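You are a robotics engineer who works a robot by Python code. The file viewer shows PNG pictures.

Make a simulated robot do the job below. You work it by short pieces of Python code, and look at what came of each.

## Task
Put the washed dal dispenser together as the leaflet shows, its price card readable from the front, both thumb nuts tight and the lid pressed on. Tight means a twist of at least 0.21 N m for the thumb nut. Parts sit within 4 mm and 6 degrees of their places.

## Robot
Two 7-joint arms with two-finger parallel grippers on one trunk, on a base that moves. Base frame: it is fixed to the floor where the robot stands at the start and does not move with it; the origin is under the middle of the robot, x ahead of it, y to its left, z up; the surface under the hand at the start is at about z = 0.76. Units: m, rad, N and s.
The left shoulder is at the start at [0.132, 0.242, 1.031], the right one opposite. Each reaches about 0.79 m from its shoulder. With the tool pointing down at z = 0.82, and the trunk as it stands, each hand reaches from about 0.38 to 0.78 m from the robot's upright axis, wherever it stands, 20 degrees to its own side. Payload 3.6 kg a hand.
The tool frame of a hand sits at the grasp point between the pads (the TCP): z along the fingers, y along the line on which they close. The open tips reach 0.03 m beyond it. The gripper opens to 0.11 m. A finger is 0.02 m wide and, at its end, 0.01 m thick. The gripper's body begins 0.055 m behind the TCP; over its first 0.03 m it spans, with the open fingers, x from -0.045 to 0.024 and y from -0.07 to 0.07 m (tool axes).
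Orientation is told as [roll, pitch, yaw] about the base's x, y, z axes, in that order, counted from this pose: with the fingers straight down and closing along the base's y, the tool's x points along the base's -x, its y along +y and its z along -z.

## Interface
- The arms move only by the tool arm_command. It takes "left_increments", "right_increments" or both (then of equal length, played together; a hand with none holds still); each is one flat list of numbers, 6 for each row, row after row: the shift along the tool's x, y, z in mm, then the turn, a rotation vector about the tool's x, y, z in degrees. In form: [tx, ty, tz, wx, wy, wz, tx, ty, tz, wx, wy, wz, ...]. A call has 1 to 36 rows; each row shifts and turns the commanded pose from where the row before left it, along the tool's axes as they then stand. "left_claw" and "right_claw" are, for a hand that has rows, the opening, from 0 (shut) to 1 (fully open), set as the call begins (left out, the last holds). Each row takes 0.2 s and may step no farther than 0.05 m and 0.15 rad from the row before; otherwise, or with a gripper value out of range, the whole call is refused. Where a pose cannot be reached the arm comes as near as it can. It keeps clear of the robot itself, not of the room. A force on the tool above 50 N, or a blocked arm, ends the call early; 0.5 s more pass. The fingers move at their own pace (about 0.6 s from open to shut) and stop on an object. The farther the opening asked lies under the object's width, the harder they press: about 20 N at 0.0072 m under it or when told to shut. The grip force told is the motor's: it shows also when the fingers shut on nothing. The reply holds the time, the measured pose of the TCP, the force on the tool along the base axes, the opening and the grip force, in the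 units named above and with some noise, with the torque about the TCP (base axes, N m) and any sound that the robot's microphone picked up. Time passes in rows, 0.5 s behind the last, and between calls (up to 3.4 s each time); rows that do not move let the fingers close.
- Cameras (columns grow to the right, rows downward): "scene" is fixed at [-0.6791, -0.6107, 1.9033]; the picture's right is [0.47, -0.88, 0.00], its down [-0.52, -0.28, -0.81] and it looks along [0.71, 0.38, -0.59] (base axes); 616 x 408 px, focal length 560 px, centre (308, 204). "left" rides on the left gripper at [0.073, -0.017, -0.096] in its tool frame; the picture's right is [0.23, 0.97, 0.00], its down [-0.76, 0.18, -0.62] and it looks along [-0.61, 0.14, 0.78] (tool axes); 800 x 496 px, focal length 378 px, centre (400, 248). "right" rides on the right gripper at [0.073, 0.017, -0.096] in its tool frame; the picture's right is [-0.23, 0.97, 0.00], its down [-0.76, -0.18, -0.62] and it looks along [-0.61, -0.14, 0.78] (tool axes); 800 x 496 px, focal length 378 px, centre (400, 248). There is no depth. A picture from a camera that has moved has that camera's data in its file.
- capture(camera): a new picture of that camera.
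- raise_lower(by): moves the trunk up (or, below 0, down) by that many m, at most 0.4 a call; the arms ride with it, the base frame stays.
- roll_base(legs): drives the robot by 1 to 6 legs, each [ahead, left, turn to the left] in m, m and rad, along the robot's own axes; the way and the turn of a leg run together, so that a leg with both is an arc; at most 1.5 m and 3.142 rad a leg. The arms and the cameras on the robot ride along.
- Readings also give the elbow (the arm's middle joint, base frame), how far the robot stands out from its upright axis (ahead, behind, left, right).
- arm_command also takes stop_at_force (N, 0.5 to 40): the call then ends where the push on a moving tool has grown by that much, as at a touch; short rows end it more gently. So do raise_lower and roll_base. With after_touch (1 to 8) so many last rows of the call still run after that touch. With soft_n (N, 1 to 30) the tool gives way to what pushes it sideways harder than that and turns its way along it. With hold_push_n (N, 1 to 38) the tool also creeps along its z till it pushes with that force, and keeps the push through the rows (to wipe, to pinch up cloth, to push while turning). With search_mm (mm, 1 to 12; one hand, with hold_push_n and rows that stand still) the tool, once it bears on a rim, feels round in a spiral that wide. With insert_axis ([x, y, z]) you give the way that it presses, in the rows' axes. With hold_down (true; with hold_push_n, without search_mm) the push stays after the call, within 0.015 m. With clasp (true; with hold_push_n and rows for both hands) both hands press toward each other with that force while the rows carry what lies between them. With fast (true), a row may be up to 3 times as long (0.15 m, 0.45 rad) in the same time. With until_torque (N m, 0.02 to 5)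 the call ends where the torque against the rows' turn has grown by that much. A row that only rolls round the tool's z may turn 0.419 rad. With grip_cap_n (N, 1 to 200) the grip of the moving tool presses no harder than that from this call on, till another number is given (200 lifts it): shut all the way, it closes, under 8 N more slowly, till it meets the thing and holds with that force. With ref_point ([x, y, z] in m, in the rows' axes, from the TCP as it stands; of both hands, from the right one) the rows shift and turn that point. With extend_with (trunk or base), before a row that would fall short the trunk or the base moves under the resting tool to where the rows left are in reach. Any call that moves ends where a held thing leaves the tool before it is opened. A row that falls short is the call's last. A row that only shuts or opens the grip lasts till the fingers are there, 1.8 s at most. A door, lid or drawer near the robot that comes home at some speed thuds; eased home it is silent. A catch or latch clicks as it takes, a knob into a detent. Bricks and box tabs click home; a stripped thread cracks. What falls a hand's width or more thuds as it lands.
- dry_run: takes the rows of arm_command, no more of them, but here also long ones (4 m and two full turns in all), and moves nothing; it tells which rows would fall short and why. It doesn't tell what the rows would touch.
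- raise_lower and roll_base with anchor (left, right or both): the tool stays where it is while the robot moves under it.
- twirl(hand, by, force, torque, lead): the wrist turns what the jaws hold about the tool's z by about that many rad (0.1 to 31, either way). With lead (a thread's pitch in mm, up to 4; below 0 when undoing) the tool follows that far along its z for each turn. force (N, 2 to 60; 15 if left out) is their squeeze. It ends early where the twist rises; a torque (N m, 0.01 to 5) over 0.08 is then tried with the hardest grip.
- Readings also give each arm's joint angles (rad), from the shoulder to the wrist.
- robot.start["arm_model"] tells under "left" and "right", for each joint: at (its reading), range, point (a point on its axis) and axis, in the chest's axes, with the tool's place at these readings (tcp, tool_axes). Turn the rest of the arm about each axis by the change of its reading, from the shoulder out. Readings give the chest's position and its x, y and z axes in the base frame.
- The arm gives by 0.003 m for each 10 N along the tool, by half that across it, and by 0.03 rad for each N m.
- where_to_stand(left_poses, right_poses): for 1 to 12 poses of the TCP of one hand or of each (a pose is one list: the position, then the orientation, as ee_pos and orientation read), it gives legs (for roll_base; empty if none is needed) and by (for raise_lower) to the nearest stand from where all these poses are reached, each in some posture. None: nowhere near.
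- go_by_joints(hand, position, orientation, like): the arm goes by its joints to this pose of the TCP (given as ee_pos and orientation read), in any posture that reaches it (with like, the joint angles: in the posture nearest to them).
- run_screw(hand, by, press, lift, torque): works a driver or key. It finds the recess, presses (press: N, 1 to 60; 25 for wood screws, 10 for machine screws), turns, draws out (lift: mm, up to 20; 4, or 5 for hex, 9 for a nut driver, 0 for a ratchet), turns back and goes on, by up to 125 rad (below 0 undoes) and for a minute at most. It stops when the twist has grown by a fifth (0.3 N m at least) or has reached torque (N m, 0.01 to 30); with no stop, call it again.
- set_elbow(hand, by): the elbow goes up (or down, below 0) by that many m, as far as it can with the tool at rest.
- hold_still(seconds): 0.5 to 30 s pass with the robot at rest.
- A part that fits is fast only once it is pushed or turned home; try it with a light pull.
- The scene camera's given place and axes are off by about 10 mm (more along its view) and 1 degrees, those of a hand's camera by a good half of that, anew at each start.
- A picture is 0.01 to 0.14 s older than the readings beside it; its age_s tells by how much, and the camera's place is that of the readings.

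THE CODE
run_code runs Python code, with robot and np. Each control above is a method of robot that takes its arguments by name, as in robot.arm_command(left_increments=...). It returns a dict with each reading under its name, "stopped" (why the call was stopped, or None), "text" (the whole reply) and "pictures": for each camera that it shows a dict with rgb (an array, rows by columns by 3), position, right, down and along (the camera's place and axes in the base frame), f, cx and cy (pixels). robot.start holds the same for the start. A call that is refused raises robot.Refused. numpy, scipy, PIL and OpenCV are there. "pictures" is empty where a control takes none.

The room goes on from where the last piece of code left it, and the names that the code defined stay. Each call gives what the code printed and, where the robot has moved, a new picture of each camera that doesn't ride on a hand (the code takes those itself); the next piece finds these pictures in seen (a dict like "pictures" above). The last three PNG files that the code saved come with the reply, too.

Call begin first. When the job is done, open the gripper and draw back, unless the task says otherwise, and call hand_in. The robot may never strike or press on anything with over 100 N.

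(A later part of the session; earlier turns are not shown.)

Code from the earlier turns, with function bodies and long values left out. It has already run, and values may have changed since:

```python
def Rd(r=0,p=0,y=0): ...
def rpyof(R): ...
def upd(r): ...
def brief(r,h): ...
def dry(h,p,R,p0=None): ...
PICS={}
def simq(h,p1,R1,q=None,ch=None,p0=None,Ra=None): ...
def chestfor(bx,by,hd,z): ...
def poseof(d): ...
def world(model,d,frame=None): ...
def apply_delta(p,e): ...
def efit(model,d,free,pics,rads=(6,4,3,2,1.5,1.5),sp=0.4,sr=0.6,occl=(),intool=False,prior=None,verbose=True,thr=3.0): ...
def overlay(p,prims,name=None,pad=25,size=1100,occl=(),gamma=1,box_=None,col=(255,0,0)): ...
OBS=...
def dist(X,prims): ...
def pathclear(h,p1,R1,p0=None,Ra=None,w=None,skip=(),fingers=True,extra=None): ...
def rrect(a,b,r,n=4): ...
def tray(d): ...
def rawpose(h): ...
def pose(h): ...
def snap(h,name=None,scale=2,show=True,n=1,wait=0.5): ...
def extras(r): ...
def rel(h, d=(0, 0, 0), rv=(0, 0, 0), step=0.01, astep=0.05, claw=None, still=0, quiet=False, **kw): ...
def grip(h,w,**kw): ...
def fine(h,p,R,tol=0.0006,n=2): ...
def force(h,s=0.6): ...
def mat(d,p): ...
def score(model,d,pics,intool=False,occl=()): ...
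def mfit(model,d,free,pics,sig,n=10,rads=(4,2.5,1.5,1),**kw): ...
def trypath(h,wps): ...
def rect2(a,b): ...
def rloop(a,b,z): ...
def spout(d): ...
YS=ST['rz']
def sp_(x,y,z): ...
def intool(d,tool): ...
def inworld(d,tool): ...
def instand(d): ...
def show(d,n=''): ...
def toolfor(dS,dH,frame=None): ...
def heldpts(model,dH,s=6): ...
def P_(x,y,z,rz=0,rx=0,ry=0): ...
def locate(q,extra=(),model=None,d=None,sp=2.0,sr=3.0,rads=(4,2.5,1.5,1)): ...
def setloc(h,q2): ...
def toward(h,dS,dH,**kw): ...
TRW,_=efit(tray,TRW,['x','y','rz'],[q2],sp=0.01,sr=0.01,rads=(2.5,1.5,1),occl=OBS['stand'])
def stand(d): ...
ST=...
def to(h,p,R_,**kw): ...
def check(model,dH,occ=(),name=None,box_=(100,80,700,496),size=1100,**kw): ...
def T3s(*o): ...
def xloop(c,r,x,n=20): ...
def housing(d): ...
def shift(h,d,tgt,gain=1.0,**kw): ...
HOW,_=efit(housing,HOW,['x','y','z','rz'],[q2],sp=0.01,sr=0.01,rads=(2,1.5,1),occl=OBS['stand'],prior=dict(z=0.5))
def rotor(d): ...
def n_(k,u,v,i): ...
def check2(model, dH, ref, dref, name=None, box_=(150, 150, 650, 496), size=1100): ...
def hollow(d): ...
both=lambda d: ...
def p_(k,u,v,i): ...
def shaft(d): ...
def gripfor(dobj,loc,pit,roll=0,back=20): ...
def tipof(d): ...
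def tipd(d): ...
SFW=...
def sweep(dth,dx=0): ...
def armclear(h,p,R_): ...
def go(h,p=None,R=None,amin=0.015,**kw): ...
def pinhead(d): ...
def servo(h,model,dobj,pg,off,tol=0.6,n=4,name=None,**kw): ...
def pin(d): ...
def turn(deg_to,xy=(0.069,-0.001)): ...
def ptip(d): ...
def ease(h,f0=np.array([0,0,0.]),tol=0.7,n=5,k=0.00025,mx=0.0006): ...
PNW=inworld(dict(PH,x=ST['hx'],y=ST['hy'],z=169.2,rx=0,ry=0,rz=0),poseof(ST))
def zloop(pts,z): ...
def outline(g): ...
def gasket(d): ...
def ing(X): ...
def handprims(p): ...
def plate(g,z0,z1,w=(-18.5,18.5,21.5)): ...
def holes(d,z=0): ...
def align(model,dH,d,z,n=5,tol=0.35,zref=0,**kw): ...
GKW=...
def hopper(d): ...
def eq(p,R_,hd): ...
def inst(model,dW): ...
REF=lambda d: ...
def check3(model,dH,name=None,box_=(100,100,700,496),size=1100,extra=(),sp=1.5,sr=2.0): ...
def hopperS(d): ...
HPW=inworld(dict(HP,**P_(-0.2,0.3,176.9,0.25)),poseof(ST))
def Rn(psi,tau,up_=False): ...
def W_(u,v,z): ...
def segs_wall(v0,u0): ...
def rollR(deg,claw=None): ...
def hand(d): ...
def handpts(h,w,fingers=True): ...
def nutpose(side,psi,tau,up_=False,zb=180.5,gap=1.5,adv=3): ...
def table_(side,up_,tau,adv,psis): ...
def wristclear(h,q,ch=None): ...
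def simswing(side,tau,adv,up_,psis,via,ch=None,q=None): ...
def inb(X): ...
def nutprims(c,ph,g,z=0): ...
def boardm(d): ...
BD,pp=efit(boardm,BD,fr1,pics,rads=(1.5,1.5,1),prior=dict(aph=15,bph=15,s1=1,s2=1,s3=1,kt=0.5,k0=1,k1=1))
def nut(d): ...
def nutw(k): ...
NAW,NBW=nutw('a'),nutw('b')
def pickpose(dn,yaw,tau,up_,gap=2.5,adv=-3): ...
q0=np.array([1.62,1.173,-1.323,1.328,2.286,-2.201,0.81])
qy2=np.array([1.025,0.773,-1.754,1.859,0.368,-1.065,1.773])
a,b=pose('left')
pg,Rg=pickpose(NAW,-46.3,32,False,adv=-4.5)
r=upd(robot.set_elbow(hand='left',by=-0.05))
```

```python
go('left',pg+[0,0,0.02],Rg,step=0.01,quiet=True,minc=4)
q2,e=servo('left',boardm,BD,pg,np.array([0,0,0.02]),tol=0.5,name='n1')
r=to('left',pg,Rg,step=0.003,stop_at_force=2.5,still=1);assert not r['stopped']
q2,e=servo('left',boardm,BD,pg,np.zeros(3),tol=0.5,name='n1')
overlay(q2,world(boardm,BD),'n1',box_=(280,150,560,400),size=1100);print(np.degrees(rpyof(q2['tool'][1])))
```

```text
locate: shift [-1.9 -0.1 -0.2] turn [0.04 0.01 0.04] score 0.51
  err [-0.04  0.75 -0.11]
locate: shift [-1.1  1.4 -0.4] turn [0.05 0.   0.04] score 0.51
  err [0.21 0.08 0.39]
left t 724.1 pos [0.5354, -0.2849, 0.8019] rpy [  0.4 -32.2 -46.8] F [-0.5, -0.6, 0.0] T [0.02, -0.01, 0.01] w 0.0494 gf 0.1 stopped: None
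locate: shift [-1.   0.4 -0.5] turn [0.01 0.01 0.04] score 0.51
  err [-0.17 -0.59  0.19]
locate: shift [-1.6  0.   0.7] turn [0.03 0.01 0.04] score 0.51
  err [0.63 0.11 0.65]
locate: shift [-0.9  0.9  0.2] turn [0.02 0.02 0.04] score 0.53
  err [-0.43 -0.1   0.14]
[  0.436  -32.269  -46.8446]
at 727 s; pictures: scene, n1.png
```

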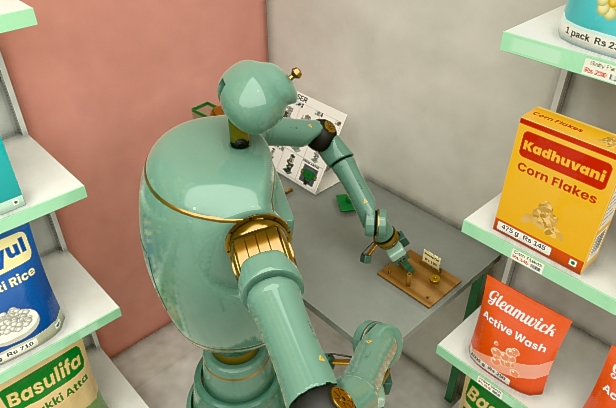

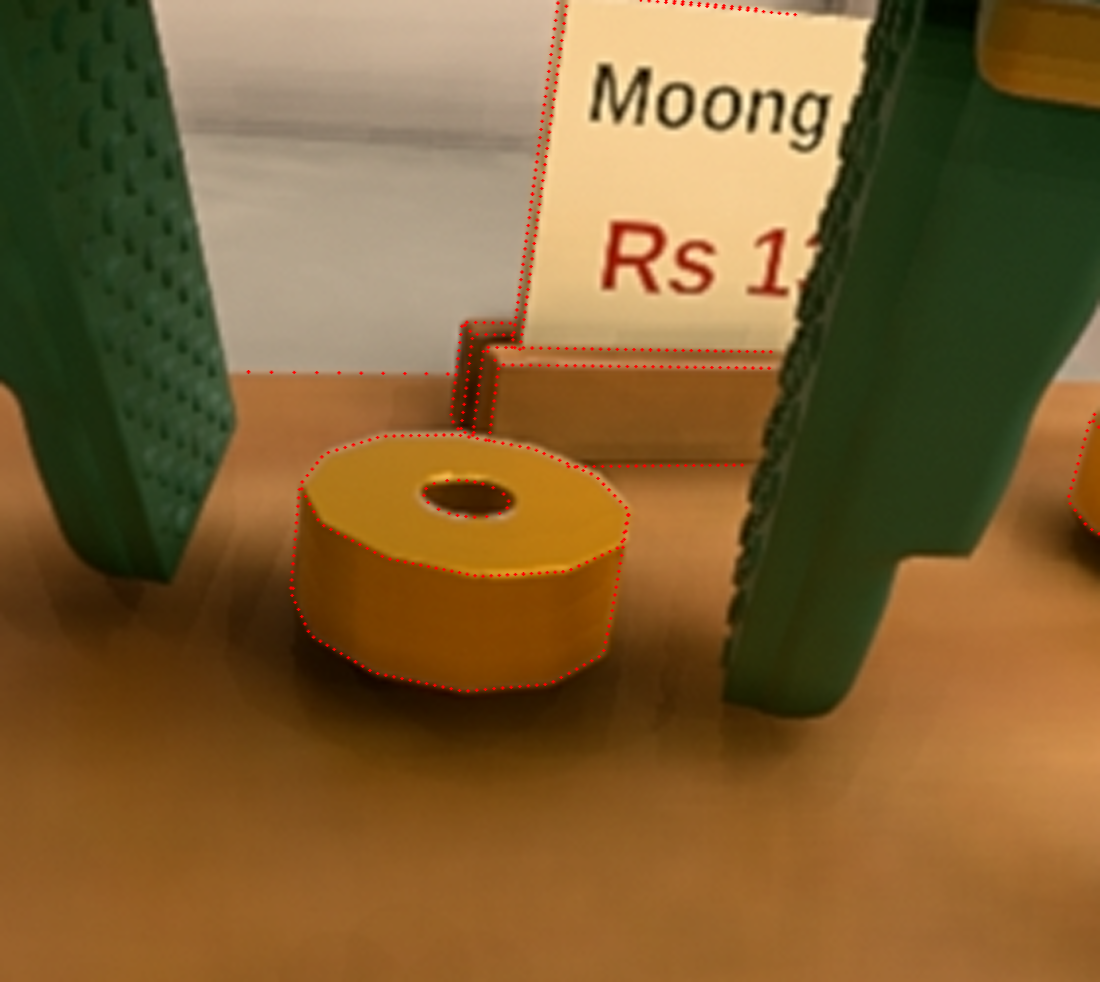

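```python
grip('left',0.032,quiet=True)
grip('left',0.021)
print(force('left'))
r=rel('left',(0,0,0.014),step=0.002,stop_at_force=5,still=1);assert not r['stopped']
rel('left',(0,0,0.02),step=0.006,still=1,quiet=True)
q=snap('left',n=3)
NH0=intool(NAW,q2['tool']);show(NH0,'expected')
NH,_=mfit(nut,NH0,['x','y','z','rx','ry','rz'],[q],dict(x=0.5,y=0.5,z=0.5),n=5,intool=True,rads=(3,2,1.5,1),prior=dict(x=1,y=1,z=1,rx=1,ry=2,rz=1))
show(inworld(NH,q['tool']),'world')
overlay(q,world(nut,NH,q['tool']),'n1',box_=(280,150,560,400),size=1100)
```

```text
left t 728.6 pos [0.5338, -0.2854, 0.8022] rpy [  0.6 -31.7 -47. ] F [-0.4, 0.5, 1.0] T [0.0, 0.01, 0.0] w 0.0285 gf 20.0 stopped: None
[-0.18  0.34  1.64]
left t 731.3 pos [0.5339, -0.285, 0.817] rpy [  0.6 -31.7 -47. ] F [0.3, -0.5, -0.1] T [0.01, 0.01, 0.02] w 0.0285 gf 19.4 stopped: None
expected x=7.78 y=-0.53 z=34.23 rx=-170.86 ry=-31.09 rz=162.01
score 0.67 x=8.10 y=-0.43 z=34.29 rx=-171.02 ry=-30.86 rz=161.98
world x=543.40 y=-294.24 z=802.51 rx=0.12 ry=0.22 rz=-31.28
at 733 s; pictures: scene, n1.png
```

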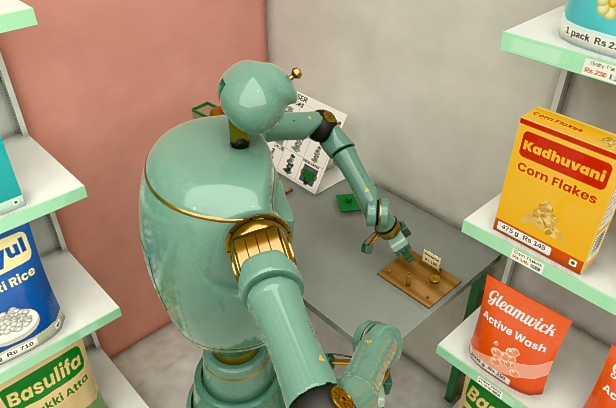

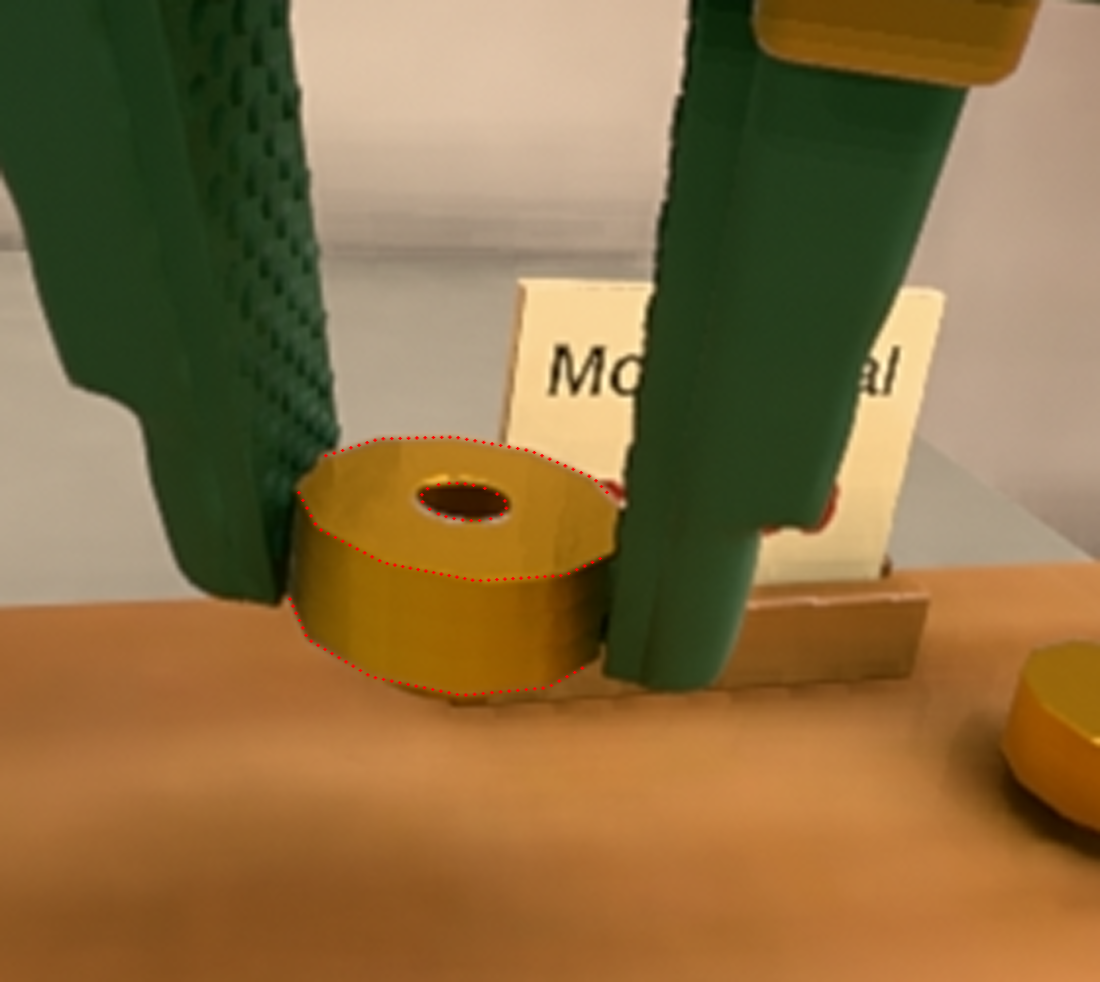

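```python
del OBS['nutA']
hp=heldpts(nut,NH,s=8)
a,b=pose('left')
go('left',a+[0,0.03,0.08],b,held=hp,quiet=True)
go('left',(0.57,-0.19,1.03),Rd(0,-30,-45),held=hp,quiet=True)
turn(-7)
def nutS(side,psi,z,dH,dx=0,dy=0):
    # tool pose that holds the nut level on the stud's axis with the hand's azimuth psi
    p,R_=toolfor(P_(dx,side*86.2+dy,z,0),dH);yw=np.degrees(np.arctan2(-R_[0,1],R_[1,1]))
    return toolfor(P_(dx,side*86.2+dy,z,YS+psi-yw),dH)
p,R_=nutS(-1,30,225,NH);print(p,np.degrees(rpyof(R_)))
trypath('left',[(p+[-0.02,-0.04,0.02],R_),(p,R_),nutS(-1,60,225,NH),nutS(-1,87,225,NH)])
```

```text
{'left': (np.float64(0.239), np.float64(0.245), np.float64(0.119)), 'right': (np.float64(0.15), np.float64(0.116), np.float64(0.095))}
[0.0684, 0.0003, -0.133] None [0.5721 0.1852 1.0281] (array([0.3775, 0.4536, 1.2732]), np.float64(0.2900578822055456)) (array([ 0.0734, -0.5604,  1.2362]), np.float64(0.29757551425845136))
[0.5818 0.3525 1.0184] [  0.5613 -32.0159  15.5022]
[0.562 0.312 1.038] ok True min clear 0.231 margin 0.29 elbow [0.297 0.511 1.264] [ 1.91  1.31 -2.03  2.22  1.35 -1.49  1.9 ]
[0.582 0.352 1.018] ok True min clear 0.215 margin 0.35 elbow [0.284 0.517 1.256] [ 1.87  1.36 -2.04  2.09  1.28 -1.34  1.72]
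[0.585 0.347 1.018] ok True min clear 0.223 margin 0.42 elbow [0.338 0.485 1.269] [ 1.88  1.15 -2.07  2.01  1.49 -1.71  2.42]
[0.589 0.345 1.018] ok True min clear 0.277 margin 0.10 elbow [0.379 0.448 1.282] [ 1.9   0.97 -2.12  1.82  1.8  -1.9   2.9 ]
at 739 s; pictures: scene
```

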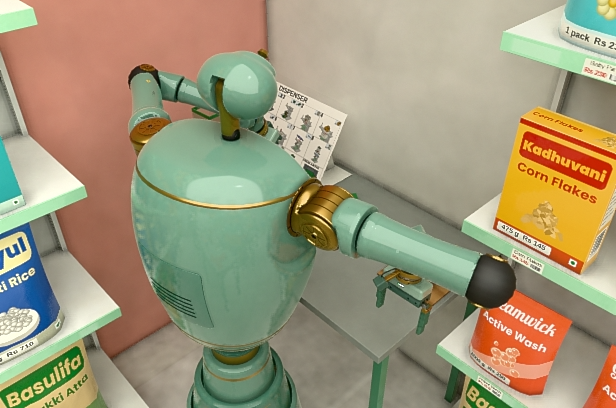

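```python
REF=lambda d:stand(ST)+inst(housing,HOW)+inst(gasket,GKW)+inst(pin,PNW)+inst(tray,TRW)+inst(shaft,SFW)+inst(hopper,HPW)
p,R_=nutS(-1,50,215,NH)
go('left',p+[-0.02,-0.05,0.01],R_,held=hp,quiet=True)
go('left',p,R_,held=hp,step=0.012,minc=6)
kw=dict(name='c1',box_=(150,100,650,496),size=1400,sp=2,sr=1)
d,q2=check3(nut,NH,**kw)
```

```text
left t 742.1 pos [0.5823, 0.3485, 1.0074] rpy [  1.  -32.   35.3] F [0.4, -0.4, -1.6] T [0.0, 0.0, 0.01] w 0.0285 gf 19.8 stopped: None
   elbow [0.3228 0.4984 1.2609] 0.249 q [1.847, 1.213, -2.063, 2.047, 1.368, -1.581, 2.217]
locate: shift [ 0.2  0.4 -0.2] turn [ 0.04 -0.03 -0.11] score 0.33
seen x=-0.55 y=-86.99 z=214.14 rx=0.32 ry=-0.08 rz=65.32
at 743 s; pictures: scene, c1.png
```

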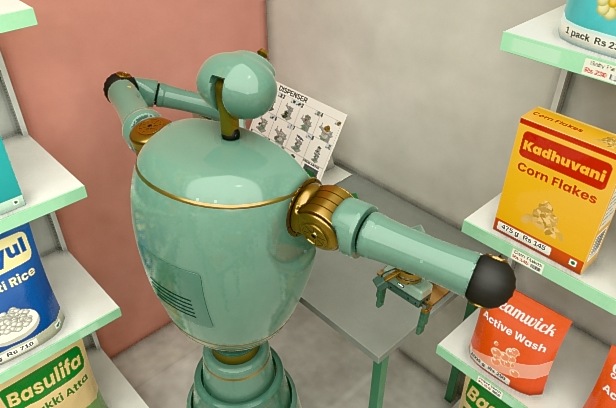

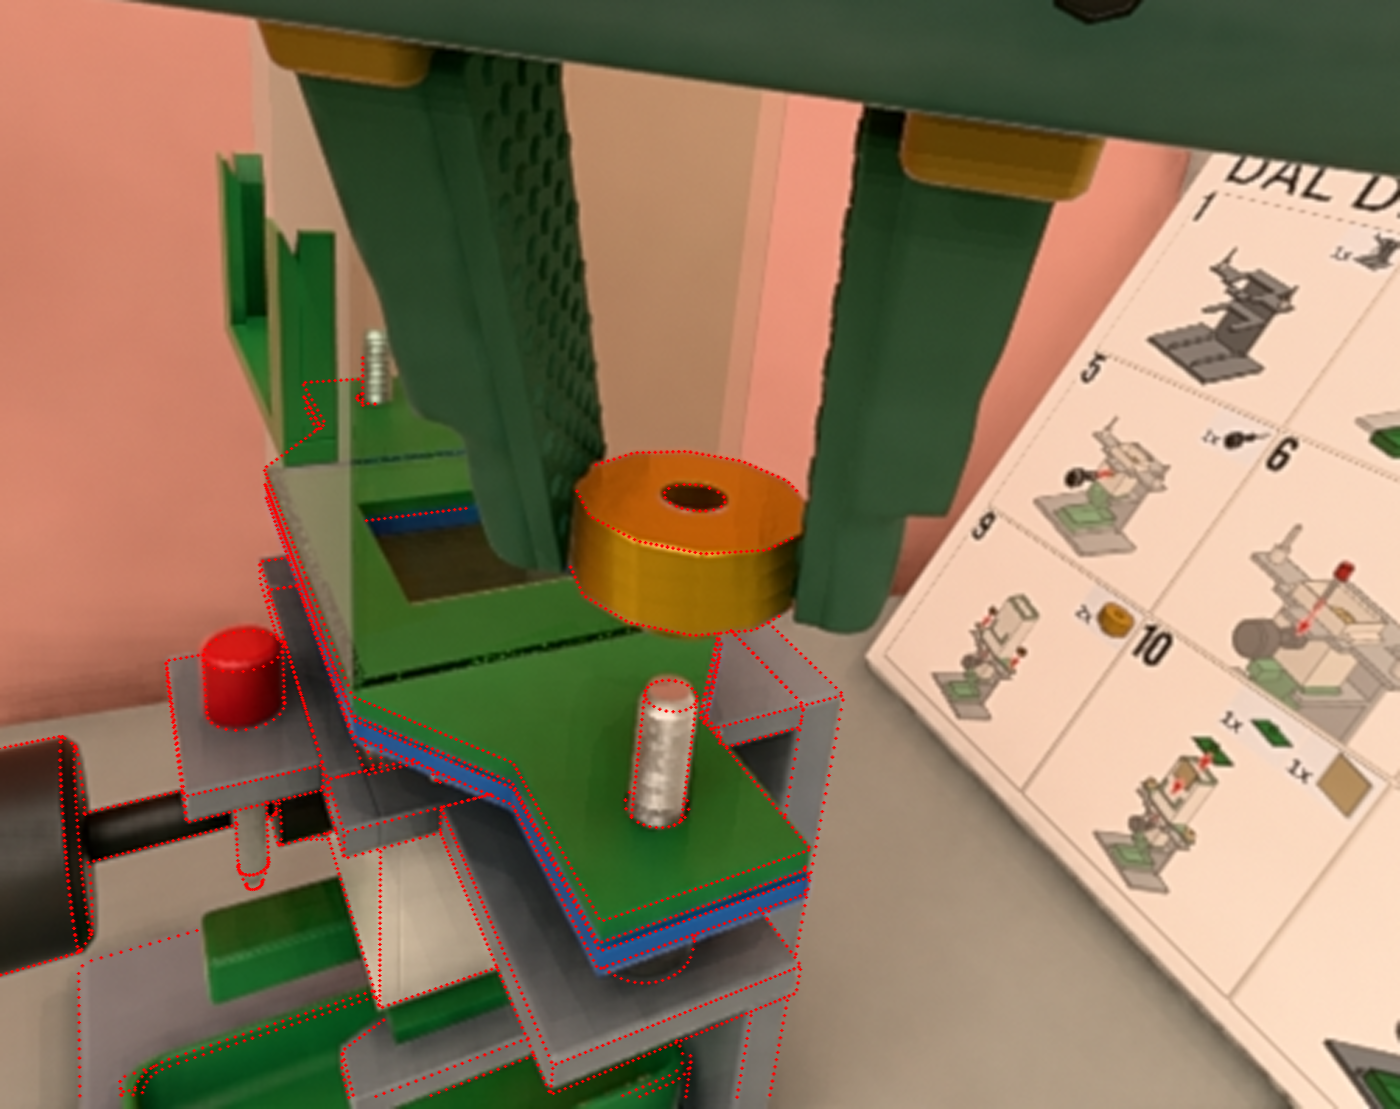

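```python
PICS['z1']=q2
def psi_():
    R_=pose('left')[1];return np.degrees(np.arctan2(-R_[0,1],R_[1,1]))-YS
def swing(deg,dH,dz=0,claw=None,n=None,pre=0,still=0,quiet=True,**kw):
    # turn by deg about the nut's axis (counter-clockwise from above is +), rise by dz mm
    t,Rh=poseof(dH);ax=Rh[:,2];ref=t+ax*0.010
    n=n or max(1,int(np.ceil(abs(deg)/7.5)))
    rows=[0.]*6*pre+list(np.r_[ax*dz/n,ax*deg/n])*n+[0.]*6*still
    if claw is not None: kw['left_claw']=claw/0.11
    r=upd(robot.arm_command(left_increments=[float(x) for x in rows],ref_point=[float(x) for x in ref],**kw))
    if not quiet: brief(r,'left');extras(r);print('   q',r['left_joint angles'])
    return r
shift('left',d,(0,-86.2,203),stop_at_force=2.5)
d,q2=check3(nut,NH,sp=2,sr=1)
r=swing(28-psi_(),NH,stop_at_force=2.5,still=1,quiet=False);assert not r['stopped']
d,q2=check3(nut,NH,**dict(kw,name='c0'));PICS['z2']=q2
r=swing(60,NH,stop_at_force=2.5,still=1,quiet=False);assert not r['stopped']
d,q2=check3(nut,NH,**kw);PICS['z3']=q2
```

```text
locate: shift [ 0.4  0.3 -0.5] turn [-0.03 -0.06 -0.1 ] score 0.32
seen x=0.12 y=-86.85 z=203.97 rx=0.23 ry=-0.04 rz=65.25
left t 746.0 pos [0.5842, 0.3519, 0.997] rpy [  0.7 -31.9  13.6] F [-0.7, 0.1, -0.6] T [-0.02, 0.01, -0.02] w 0.0285 gf 19.8 stopped: None
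   q [1.798, 1.347, -2.033, 2.068, 1.215, -1.269, 1.688]
locate: shift [-0.2  1.3 -0.4] turn [ 0.02 -0.07 -0.02] score 0.30
seen x=1.98 y=-86.11 z=203.18 rx=0.16 ry=0.02 rz=43.71
left t 748.7 pos [0.5907, 0.3447, 0.9973] rpy [  0.6 -31.9  73.6] F [-0.3, 0.1, -0.3] T [-0.04, -0.02, -0.01] w 0.0285 gf 19.8 stopped: None
   q [1.855, 0.955, -2.112, 1.796, 1.765, -1.871, 2.915]
locate: shift [-0.1 -0.3  0.7] turn [-0.09 -0.01 -0.08] score 0.36
seen x=0.23 y=-87.30 z=204.86 rx=0.25 ry=0.21 rz=103.46
at 749 s; pictures: scene, c0.png, c1.png
```

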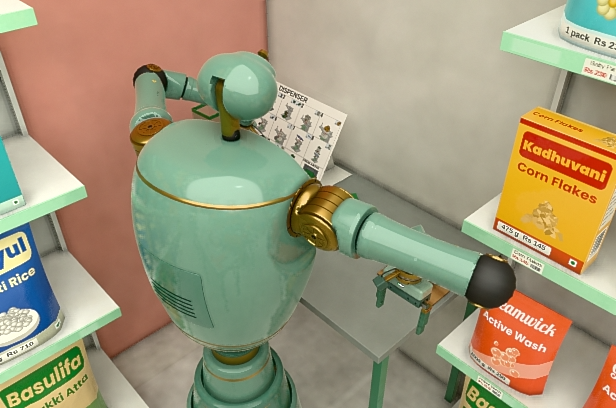

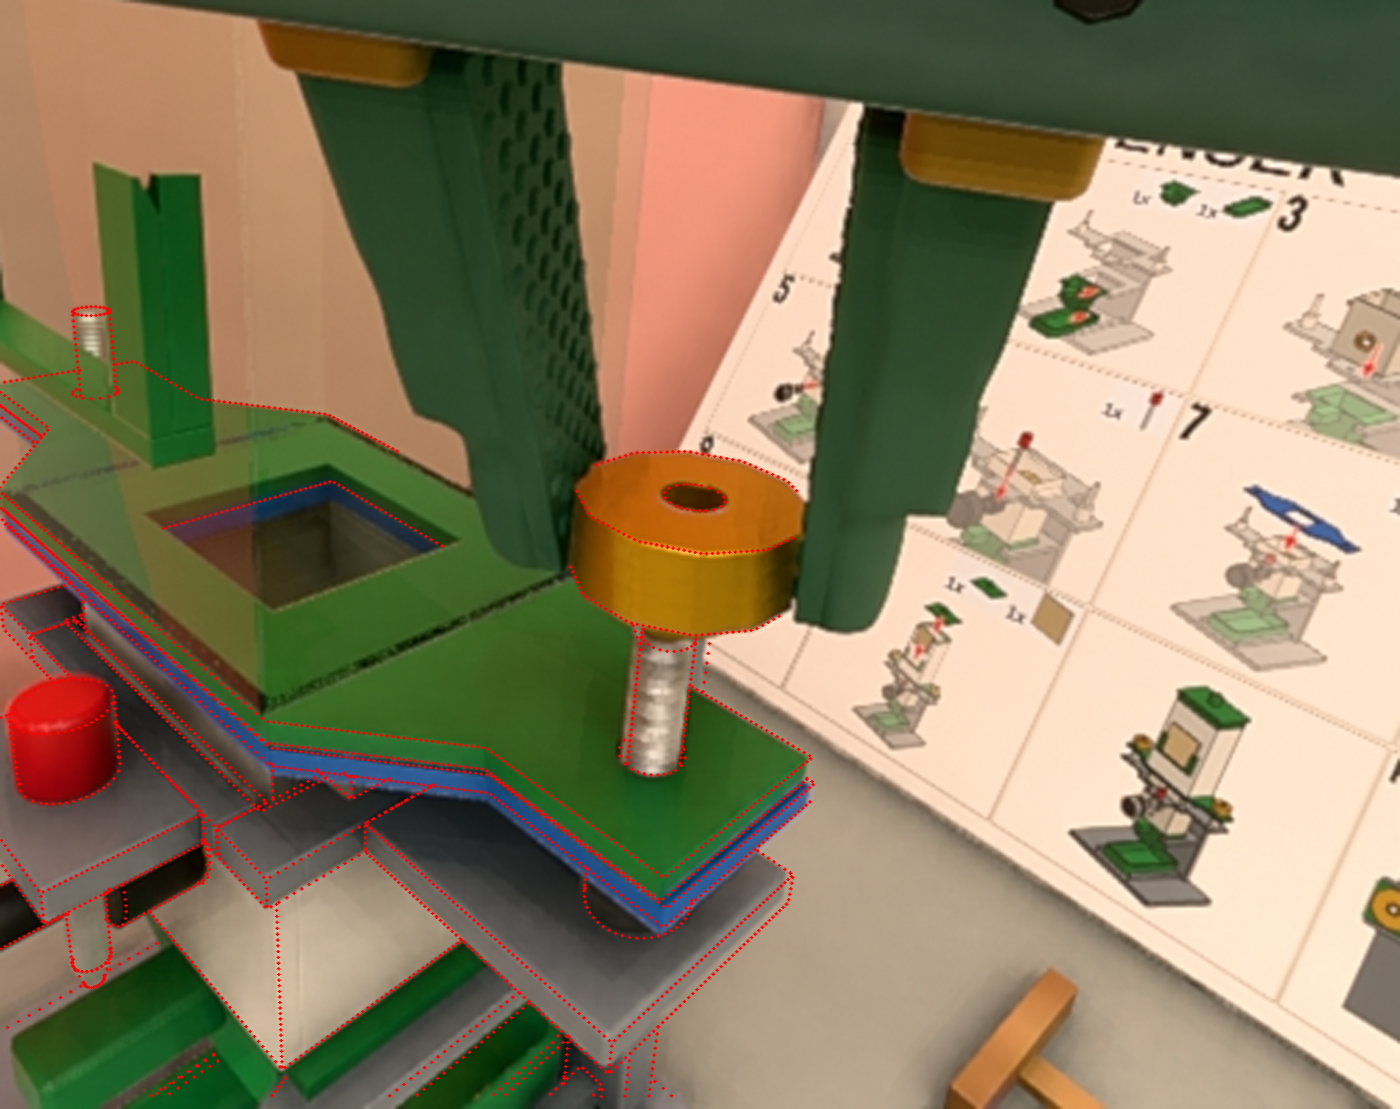

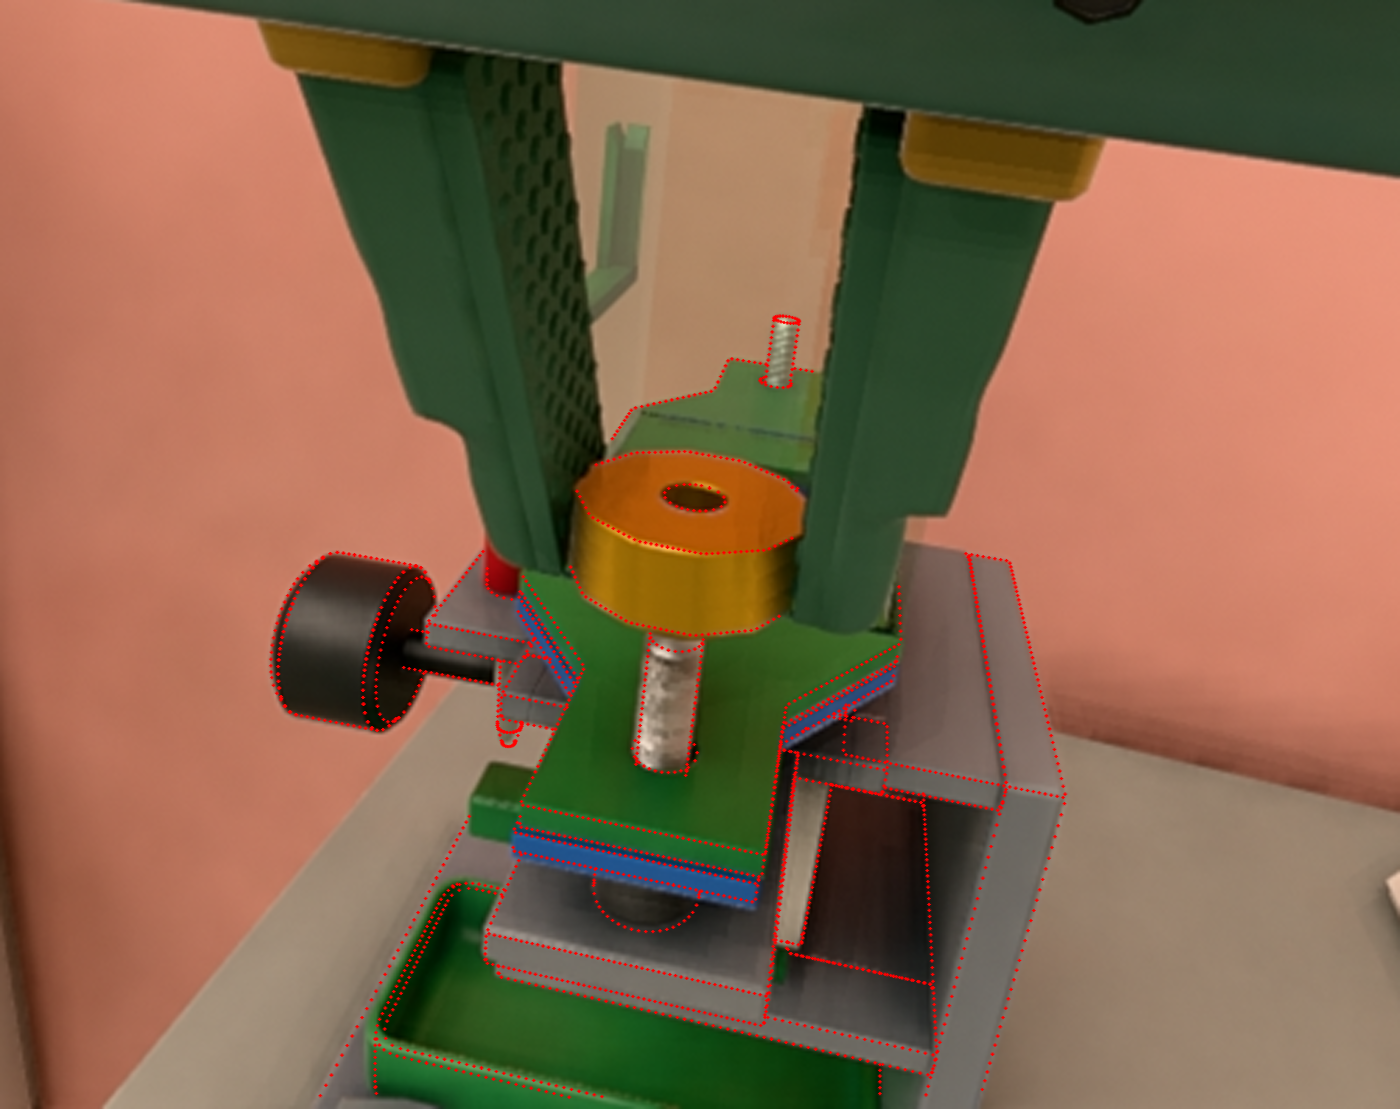

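```python
def centre(side,dH,d,z,tol=0.3,n=5):
    for i in range(n):
        if abs(d['x'])<tol and abs(d['y']-side*86.2)<tol and abs(d['z']-z)<0.8: break
        shift('left',d,(0,side*86.2,z),gain=0.8)
        d,q2=check3(nut,dH,sp=2,sr=1)
    return d
d=centre(-1,NH,d,202)
f0=force('left');print(f0)
r=rel('left',(0,0,-0.012),step=0.0007,stop_at_force=2.0,still=1)
d,q2=check3(nut,NH,**kw);print(force('left')-f0)
```

```text
locate: shift [-0.2 -0.7  0.7] turn [-0.12 -0.02 -0.07] score 0.36
seen x=0.05 y=-86.12 z=202.02 rx=0.22 ry=0.21 rz=103.41
[-0.12 -0.05 -0.56]
left t 755.1 pos [0.5893, 0.344, 0.9815] rpy [  0.8 -31.7  73.4] F [0.3, 0.2, -0.9] T [0.01, 0.0, 0.01] w 0.0274 gf 17.8 stopped: None
locate: shift [-0.4 -0.2  0. ] turn [-0.1   0.03 -0.07] score 0.35
seen x=-0.10 y=-87.38 z=188.16 rx=0.30 ry=0.17 rz=103.43
[-0.07  0.32  0.2 ]
at 756 s; pictures: scene, c1.png
```

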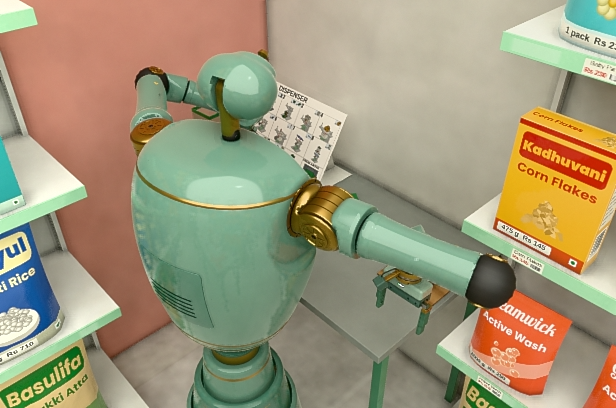

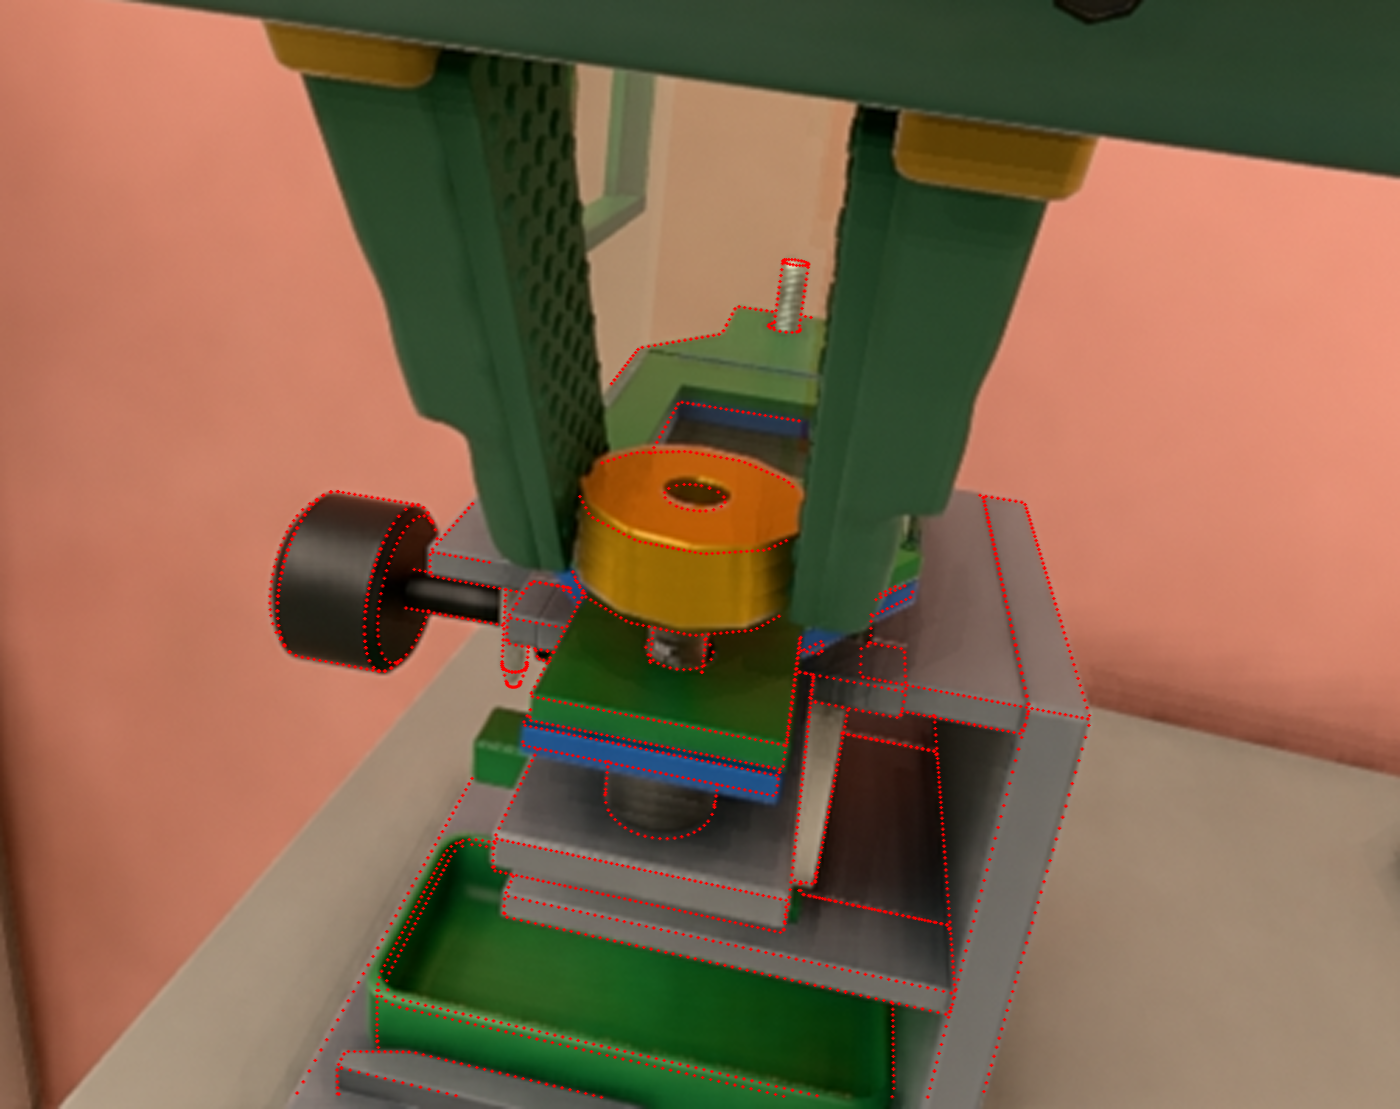

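```python
def fitnut(q,dH,**k):
    d,_=efit(nut,dH,['x','y','z','rx','ry','rz'],[q],intool=True,rads=(3,2,1.5,1),prior=dict(x=1,y=1,z=1,rx=2,ry=3,rz=3),**k);return d
N2=fitnut(q2,NH);show(instand(inworld(N2,q2['tool'])),'nut')
r=rel('left',(0,0,-0.007),step=0.0005,stop_at_force=2.5,still=1)
d,q2=check3(nut,NH,**dict(kw,box_=(280,200,520,400)));print(force('left')-f0)
N2=fitnut(q2,NH);show(instand(inworld(N2,q2['tool'])),'nut')
```

```text
n 90 med 0.21 x=7.30(0.34) y=-0.28(0.20) z=33.95(0.52) rx=-171.60(0.97) ry=-29.94(0.37) rz=163.91(1.67)
nut x=-0.23 y=-86.88 z=188.87 rx=0.71 ry=-0.98 rz=101.91
left t 758.1 pos [0.5894, 0.3436, 0.98] rpy [  0.7 -31.6  73.5] F [-0.8, -2.0, -1.4] T [-0.03, -0.02, 0.0] w 0.0273 gf 17.4 stopped: stopped in row 7 (left hand): the force on the tool changed by as much as was asked; the commanded pose now lies on the row's line, as far along as the tool got
   | stopped in row 7 (left hand): the force on the tool changed by as much as was asked; the commanded pose now lies on the row's line, as far along as the tool got
locate: shift [ 0.6 -0.7  1.4] turn [-0.06  0.05 -0.07] score 0.35
seen x=-0.26 y=-87.50 z=187.02 rx=0.27 ry=0.44 rz=103.36
[-0.42 -4.67  0.1 ]
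n 90 med 0.29 x=7.37(0.35) y=-0.46(0.21) z=34.26(0.53) rx=-172.14(0.95) ry=-29.71(0.39) rz=163.06(1.67)
nut x=-0.20 y=-86.90 z=187.43 rx=-0.30 ry=-0.84 rz=102.61
at 759 s; pictures: scene, c1.png
```

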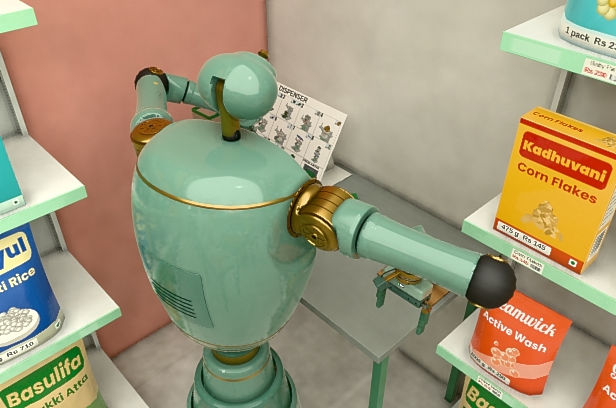

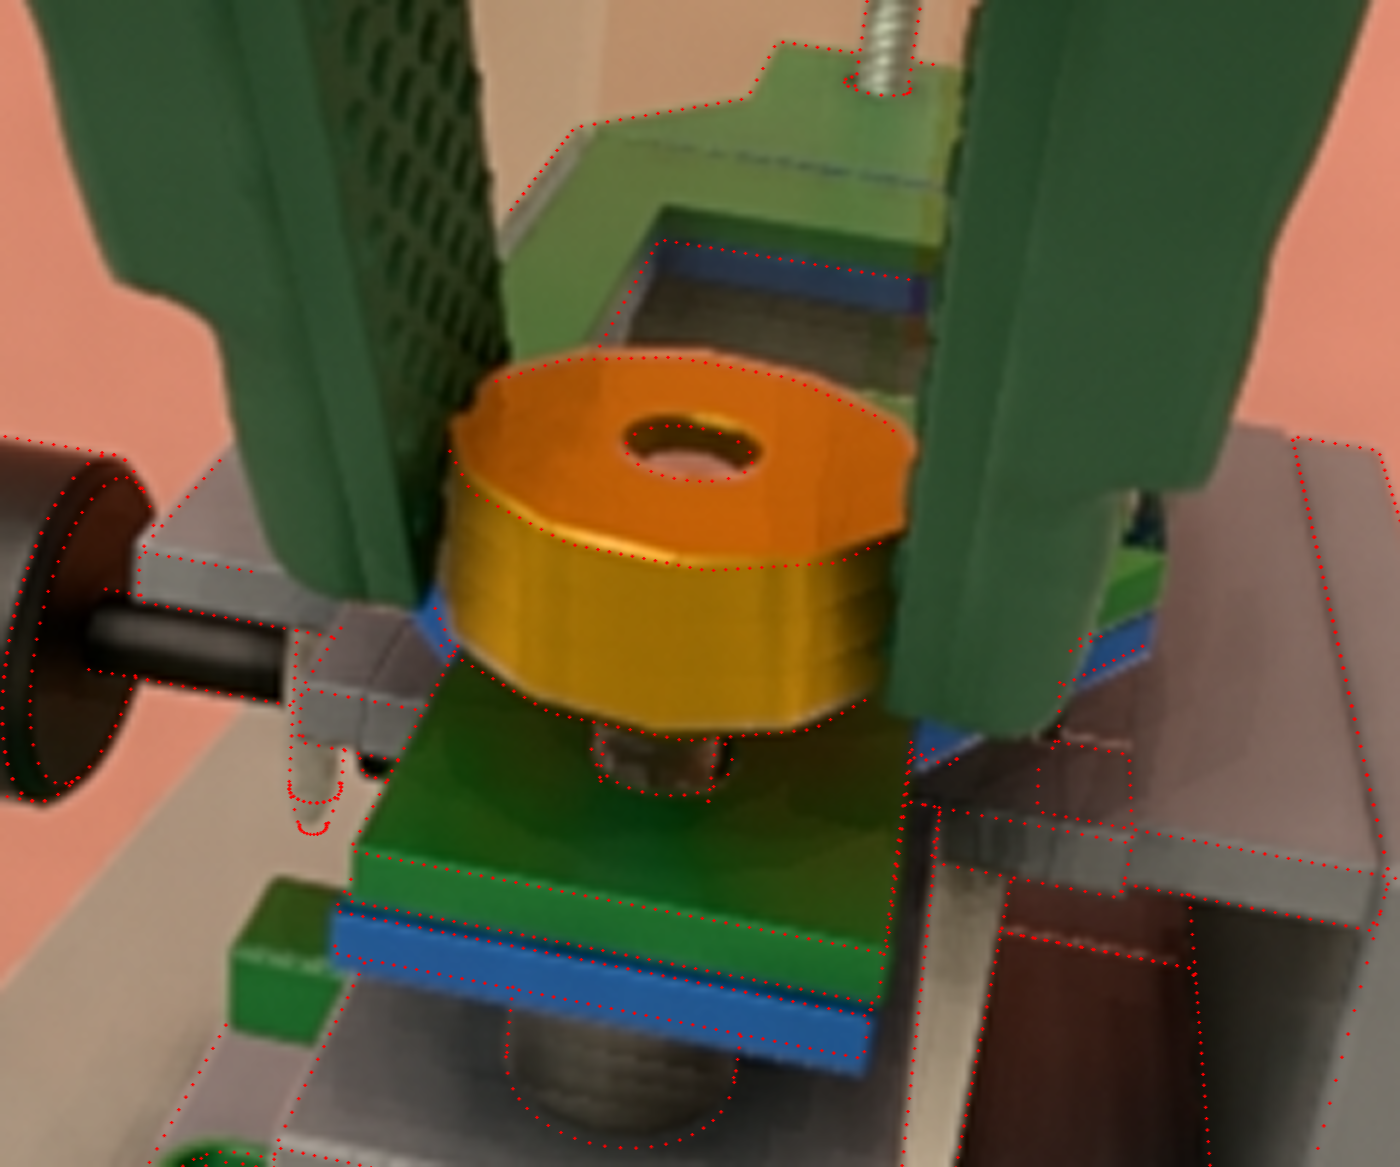

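```python
ease('left',f0,k=0.00012,mx=0.0005)
for i in range(3):
    r=rel('left',(0,0,-0.0015),step=0.0005,stop_at_force=3,still=1,quiet=True)
    d,q2=check3(nut,NH,sp=2,sr=1);f=force('left')-f0;print(f.round(2),r['left_torque'],r['left_grip_width'],r['stopped'])
    if r['stopped'] or np.linalg.norm(f)>2.5: break
overlay(q2,world(REF,ST)+world(nut,NH,q2['tool']),'c1',size=1100,box_=(280,200,520,400))
N2=fitnut(q2,NH);show(instand(inworld(N2,q2['tool'])),'nut')
```

```text
ease 4 [ 0.04 -0.86  0.  ]
locate: shift [0.8 0.5 0. ] turn [-0.08  0.07 -0.06] score 0.35
seen x=0.19 y=-87.99 z=186.04 rx=0.28 ry=0.15 rz=103.44
[ 0.12  0.27 -0.3 ] [0.0, 0.03, 0.05] 0.0273 None
locate: shift [0.8 0.5 0.1] turn [-0.07  0.05 -0.07] score 0.34
seen x=0.14 y=-87.56 z=186.05 rx=0.26 ry=0.12 rz=103.48
[-0.18  0.87  2.06] [-0.01, -0.02, 0.02] 0.0273 stopped in row 4 (left hand): the force on the tool changed by as much as was asked; the commanded pose now lies on the row's line, as far along as the tool got
n 90 med 0.34 x=7.39(0.36) y=-0.42(0.21) z=34.24(0.54) rx=-172.05(0.97) ry=-29.70(0.39) rz=162.96(1.69)
nut x=0.15 y=-87.00 z=186.47 rx=-0.27 ry=-1.15 rz=102.82
at 769 s; pictures: scene, c1.png
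```

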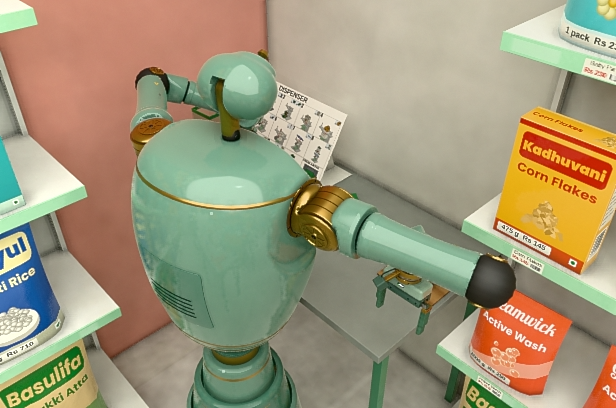

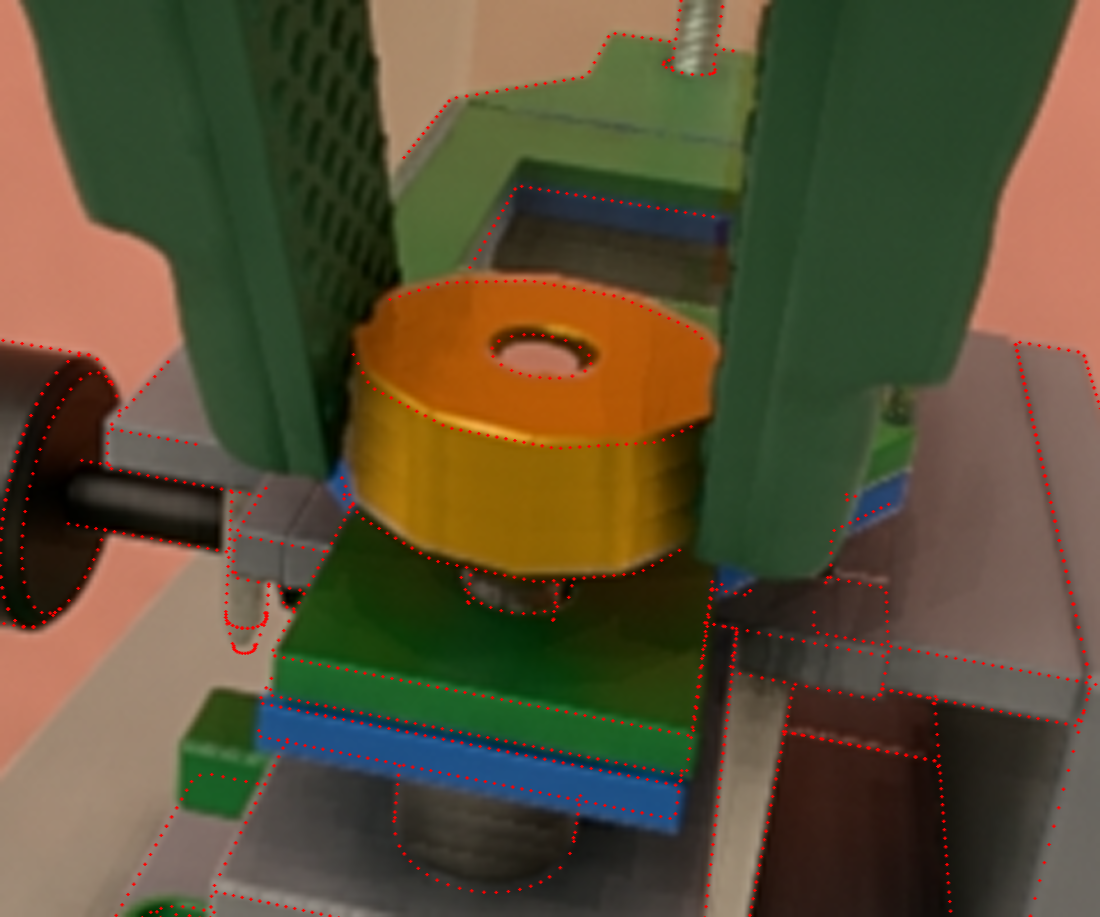

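```python
NR=dict(NH,x=7.4,y=-0.4,z=34.25)
def ft(r=None,s=0.6):
    r=upd(robot.hold_still(seconds=s));return r
r=ft();print({k:v for k,v in r.items() if k.startswith('left_') and ('force' in k or 'torque' in k)})
for i in range(3):
    r=swing(-20,NR,dz=-0.07,still=2,until_torque=0.15,stop_at_force=8)
    print('psi %.1f'%psi_(),r.get('left_mean force'),r['left_torque'],r['left_grip_width'],r['stopped']);extras(r)
    if r['stopped']: break
d,q2=check3(nut,NR,**dict(kw,box_=(280,200,520,400),size=1000))
N2=fitnut(q2,NR);show(instand(inworld(N2,q2['tool'])),'nut')
```

```text
{'left_force': [-0.4, 0.5, 1.9], 'left_mean force': [-0.46, 0.47, 1.37], 'left_torque': [0.02, -0.05, 0.01], 'left_grasp_force': 18.2}
psi 68.0 [-0.61, 0.24, -1.53] [-0.02, -0.03, 0.05] 0.0273 None
psi 48.2 [-3.89, -0.47, -2.55] [0.03, 0.02, 0.04] 0.0273 None
psi 28.2 [-1.63, -0.3, -2.81] [0.01, 0.04, 0.0] 0.0273 None
locate: shift [ 0.7 -0.1 -0.8] turn [-0.03 -0.04 -0.04] score 0.29
seen x=-0.43 y=-85.73 z=185.13 rx=-0.09 ry=0.13 rz=43.60
n 87 med 0.39 x=8.01(0.38) y=-0.54(0.22) z=33.89(0.58) rx=-171.75(1.00) ry=-31.80(0.41) rz=163.20(1.76)
nut x=-0.99 y=-86.18 z=185.12 rx=-0.20 ry=0.89 rz=42.43
at 774 s; pictures: scene, c1.png
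```

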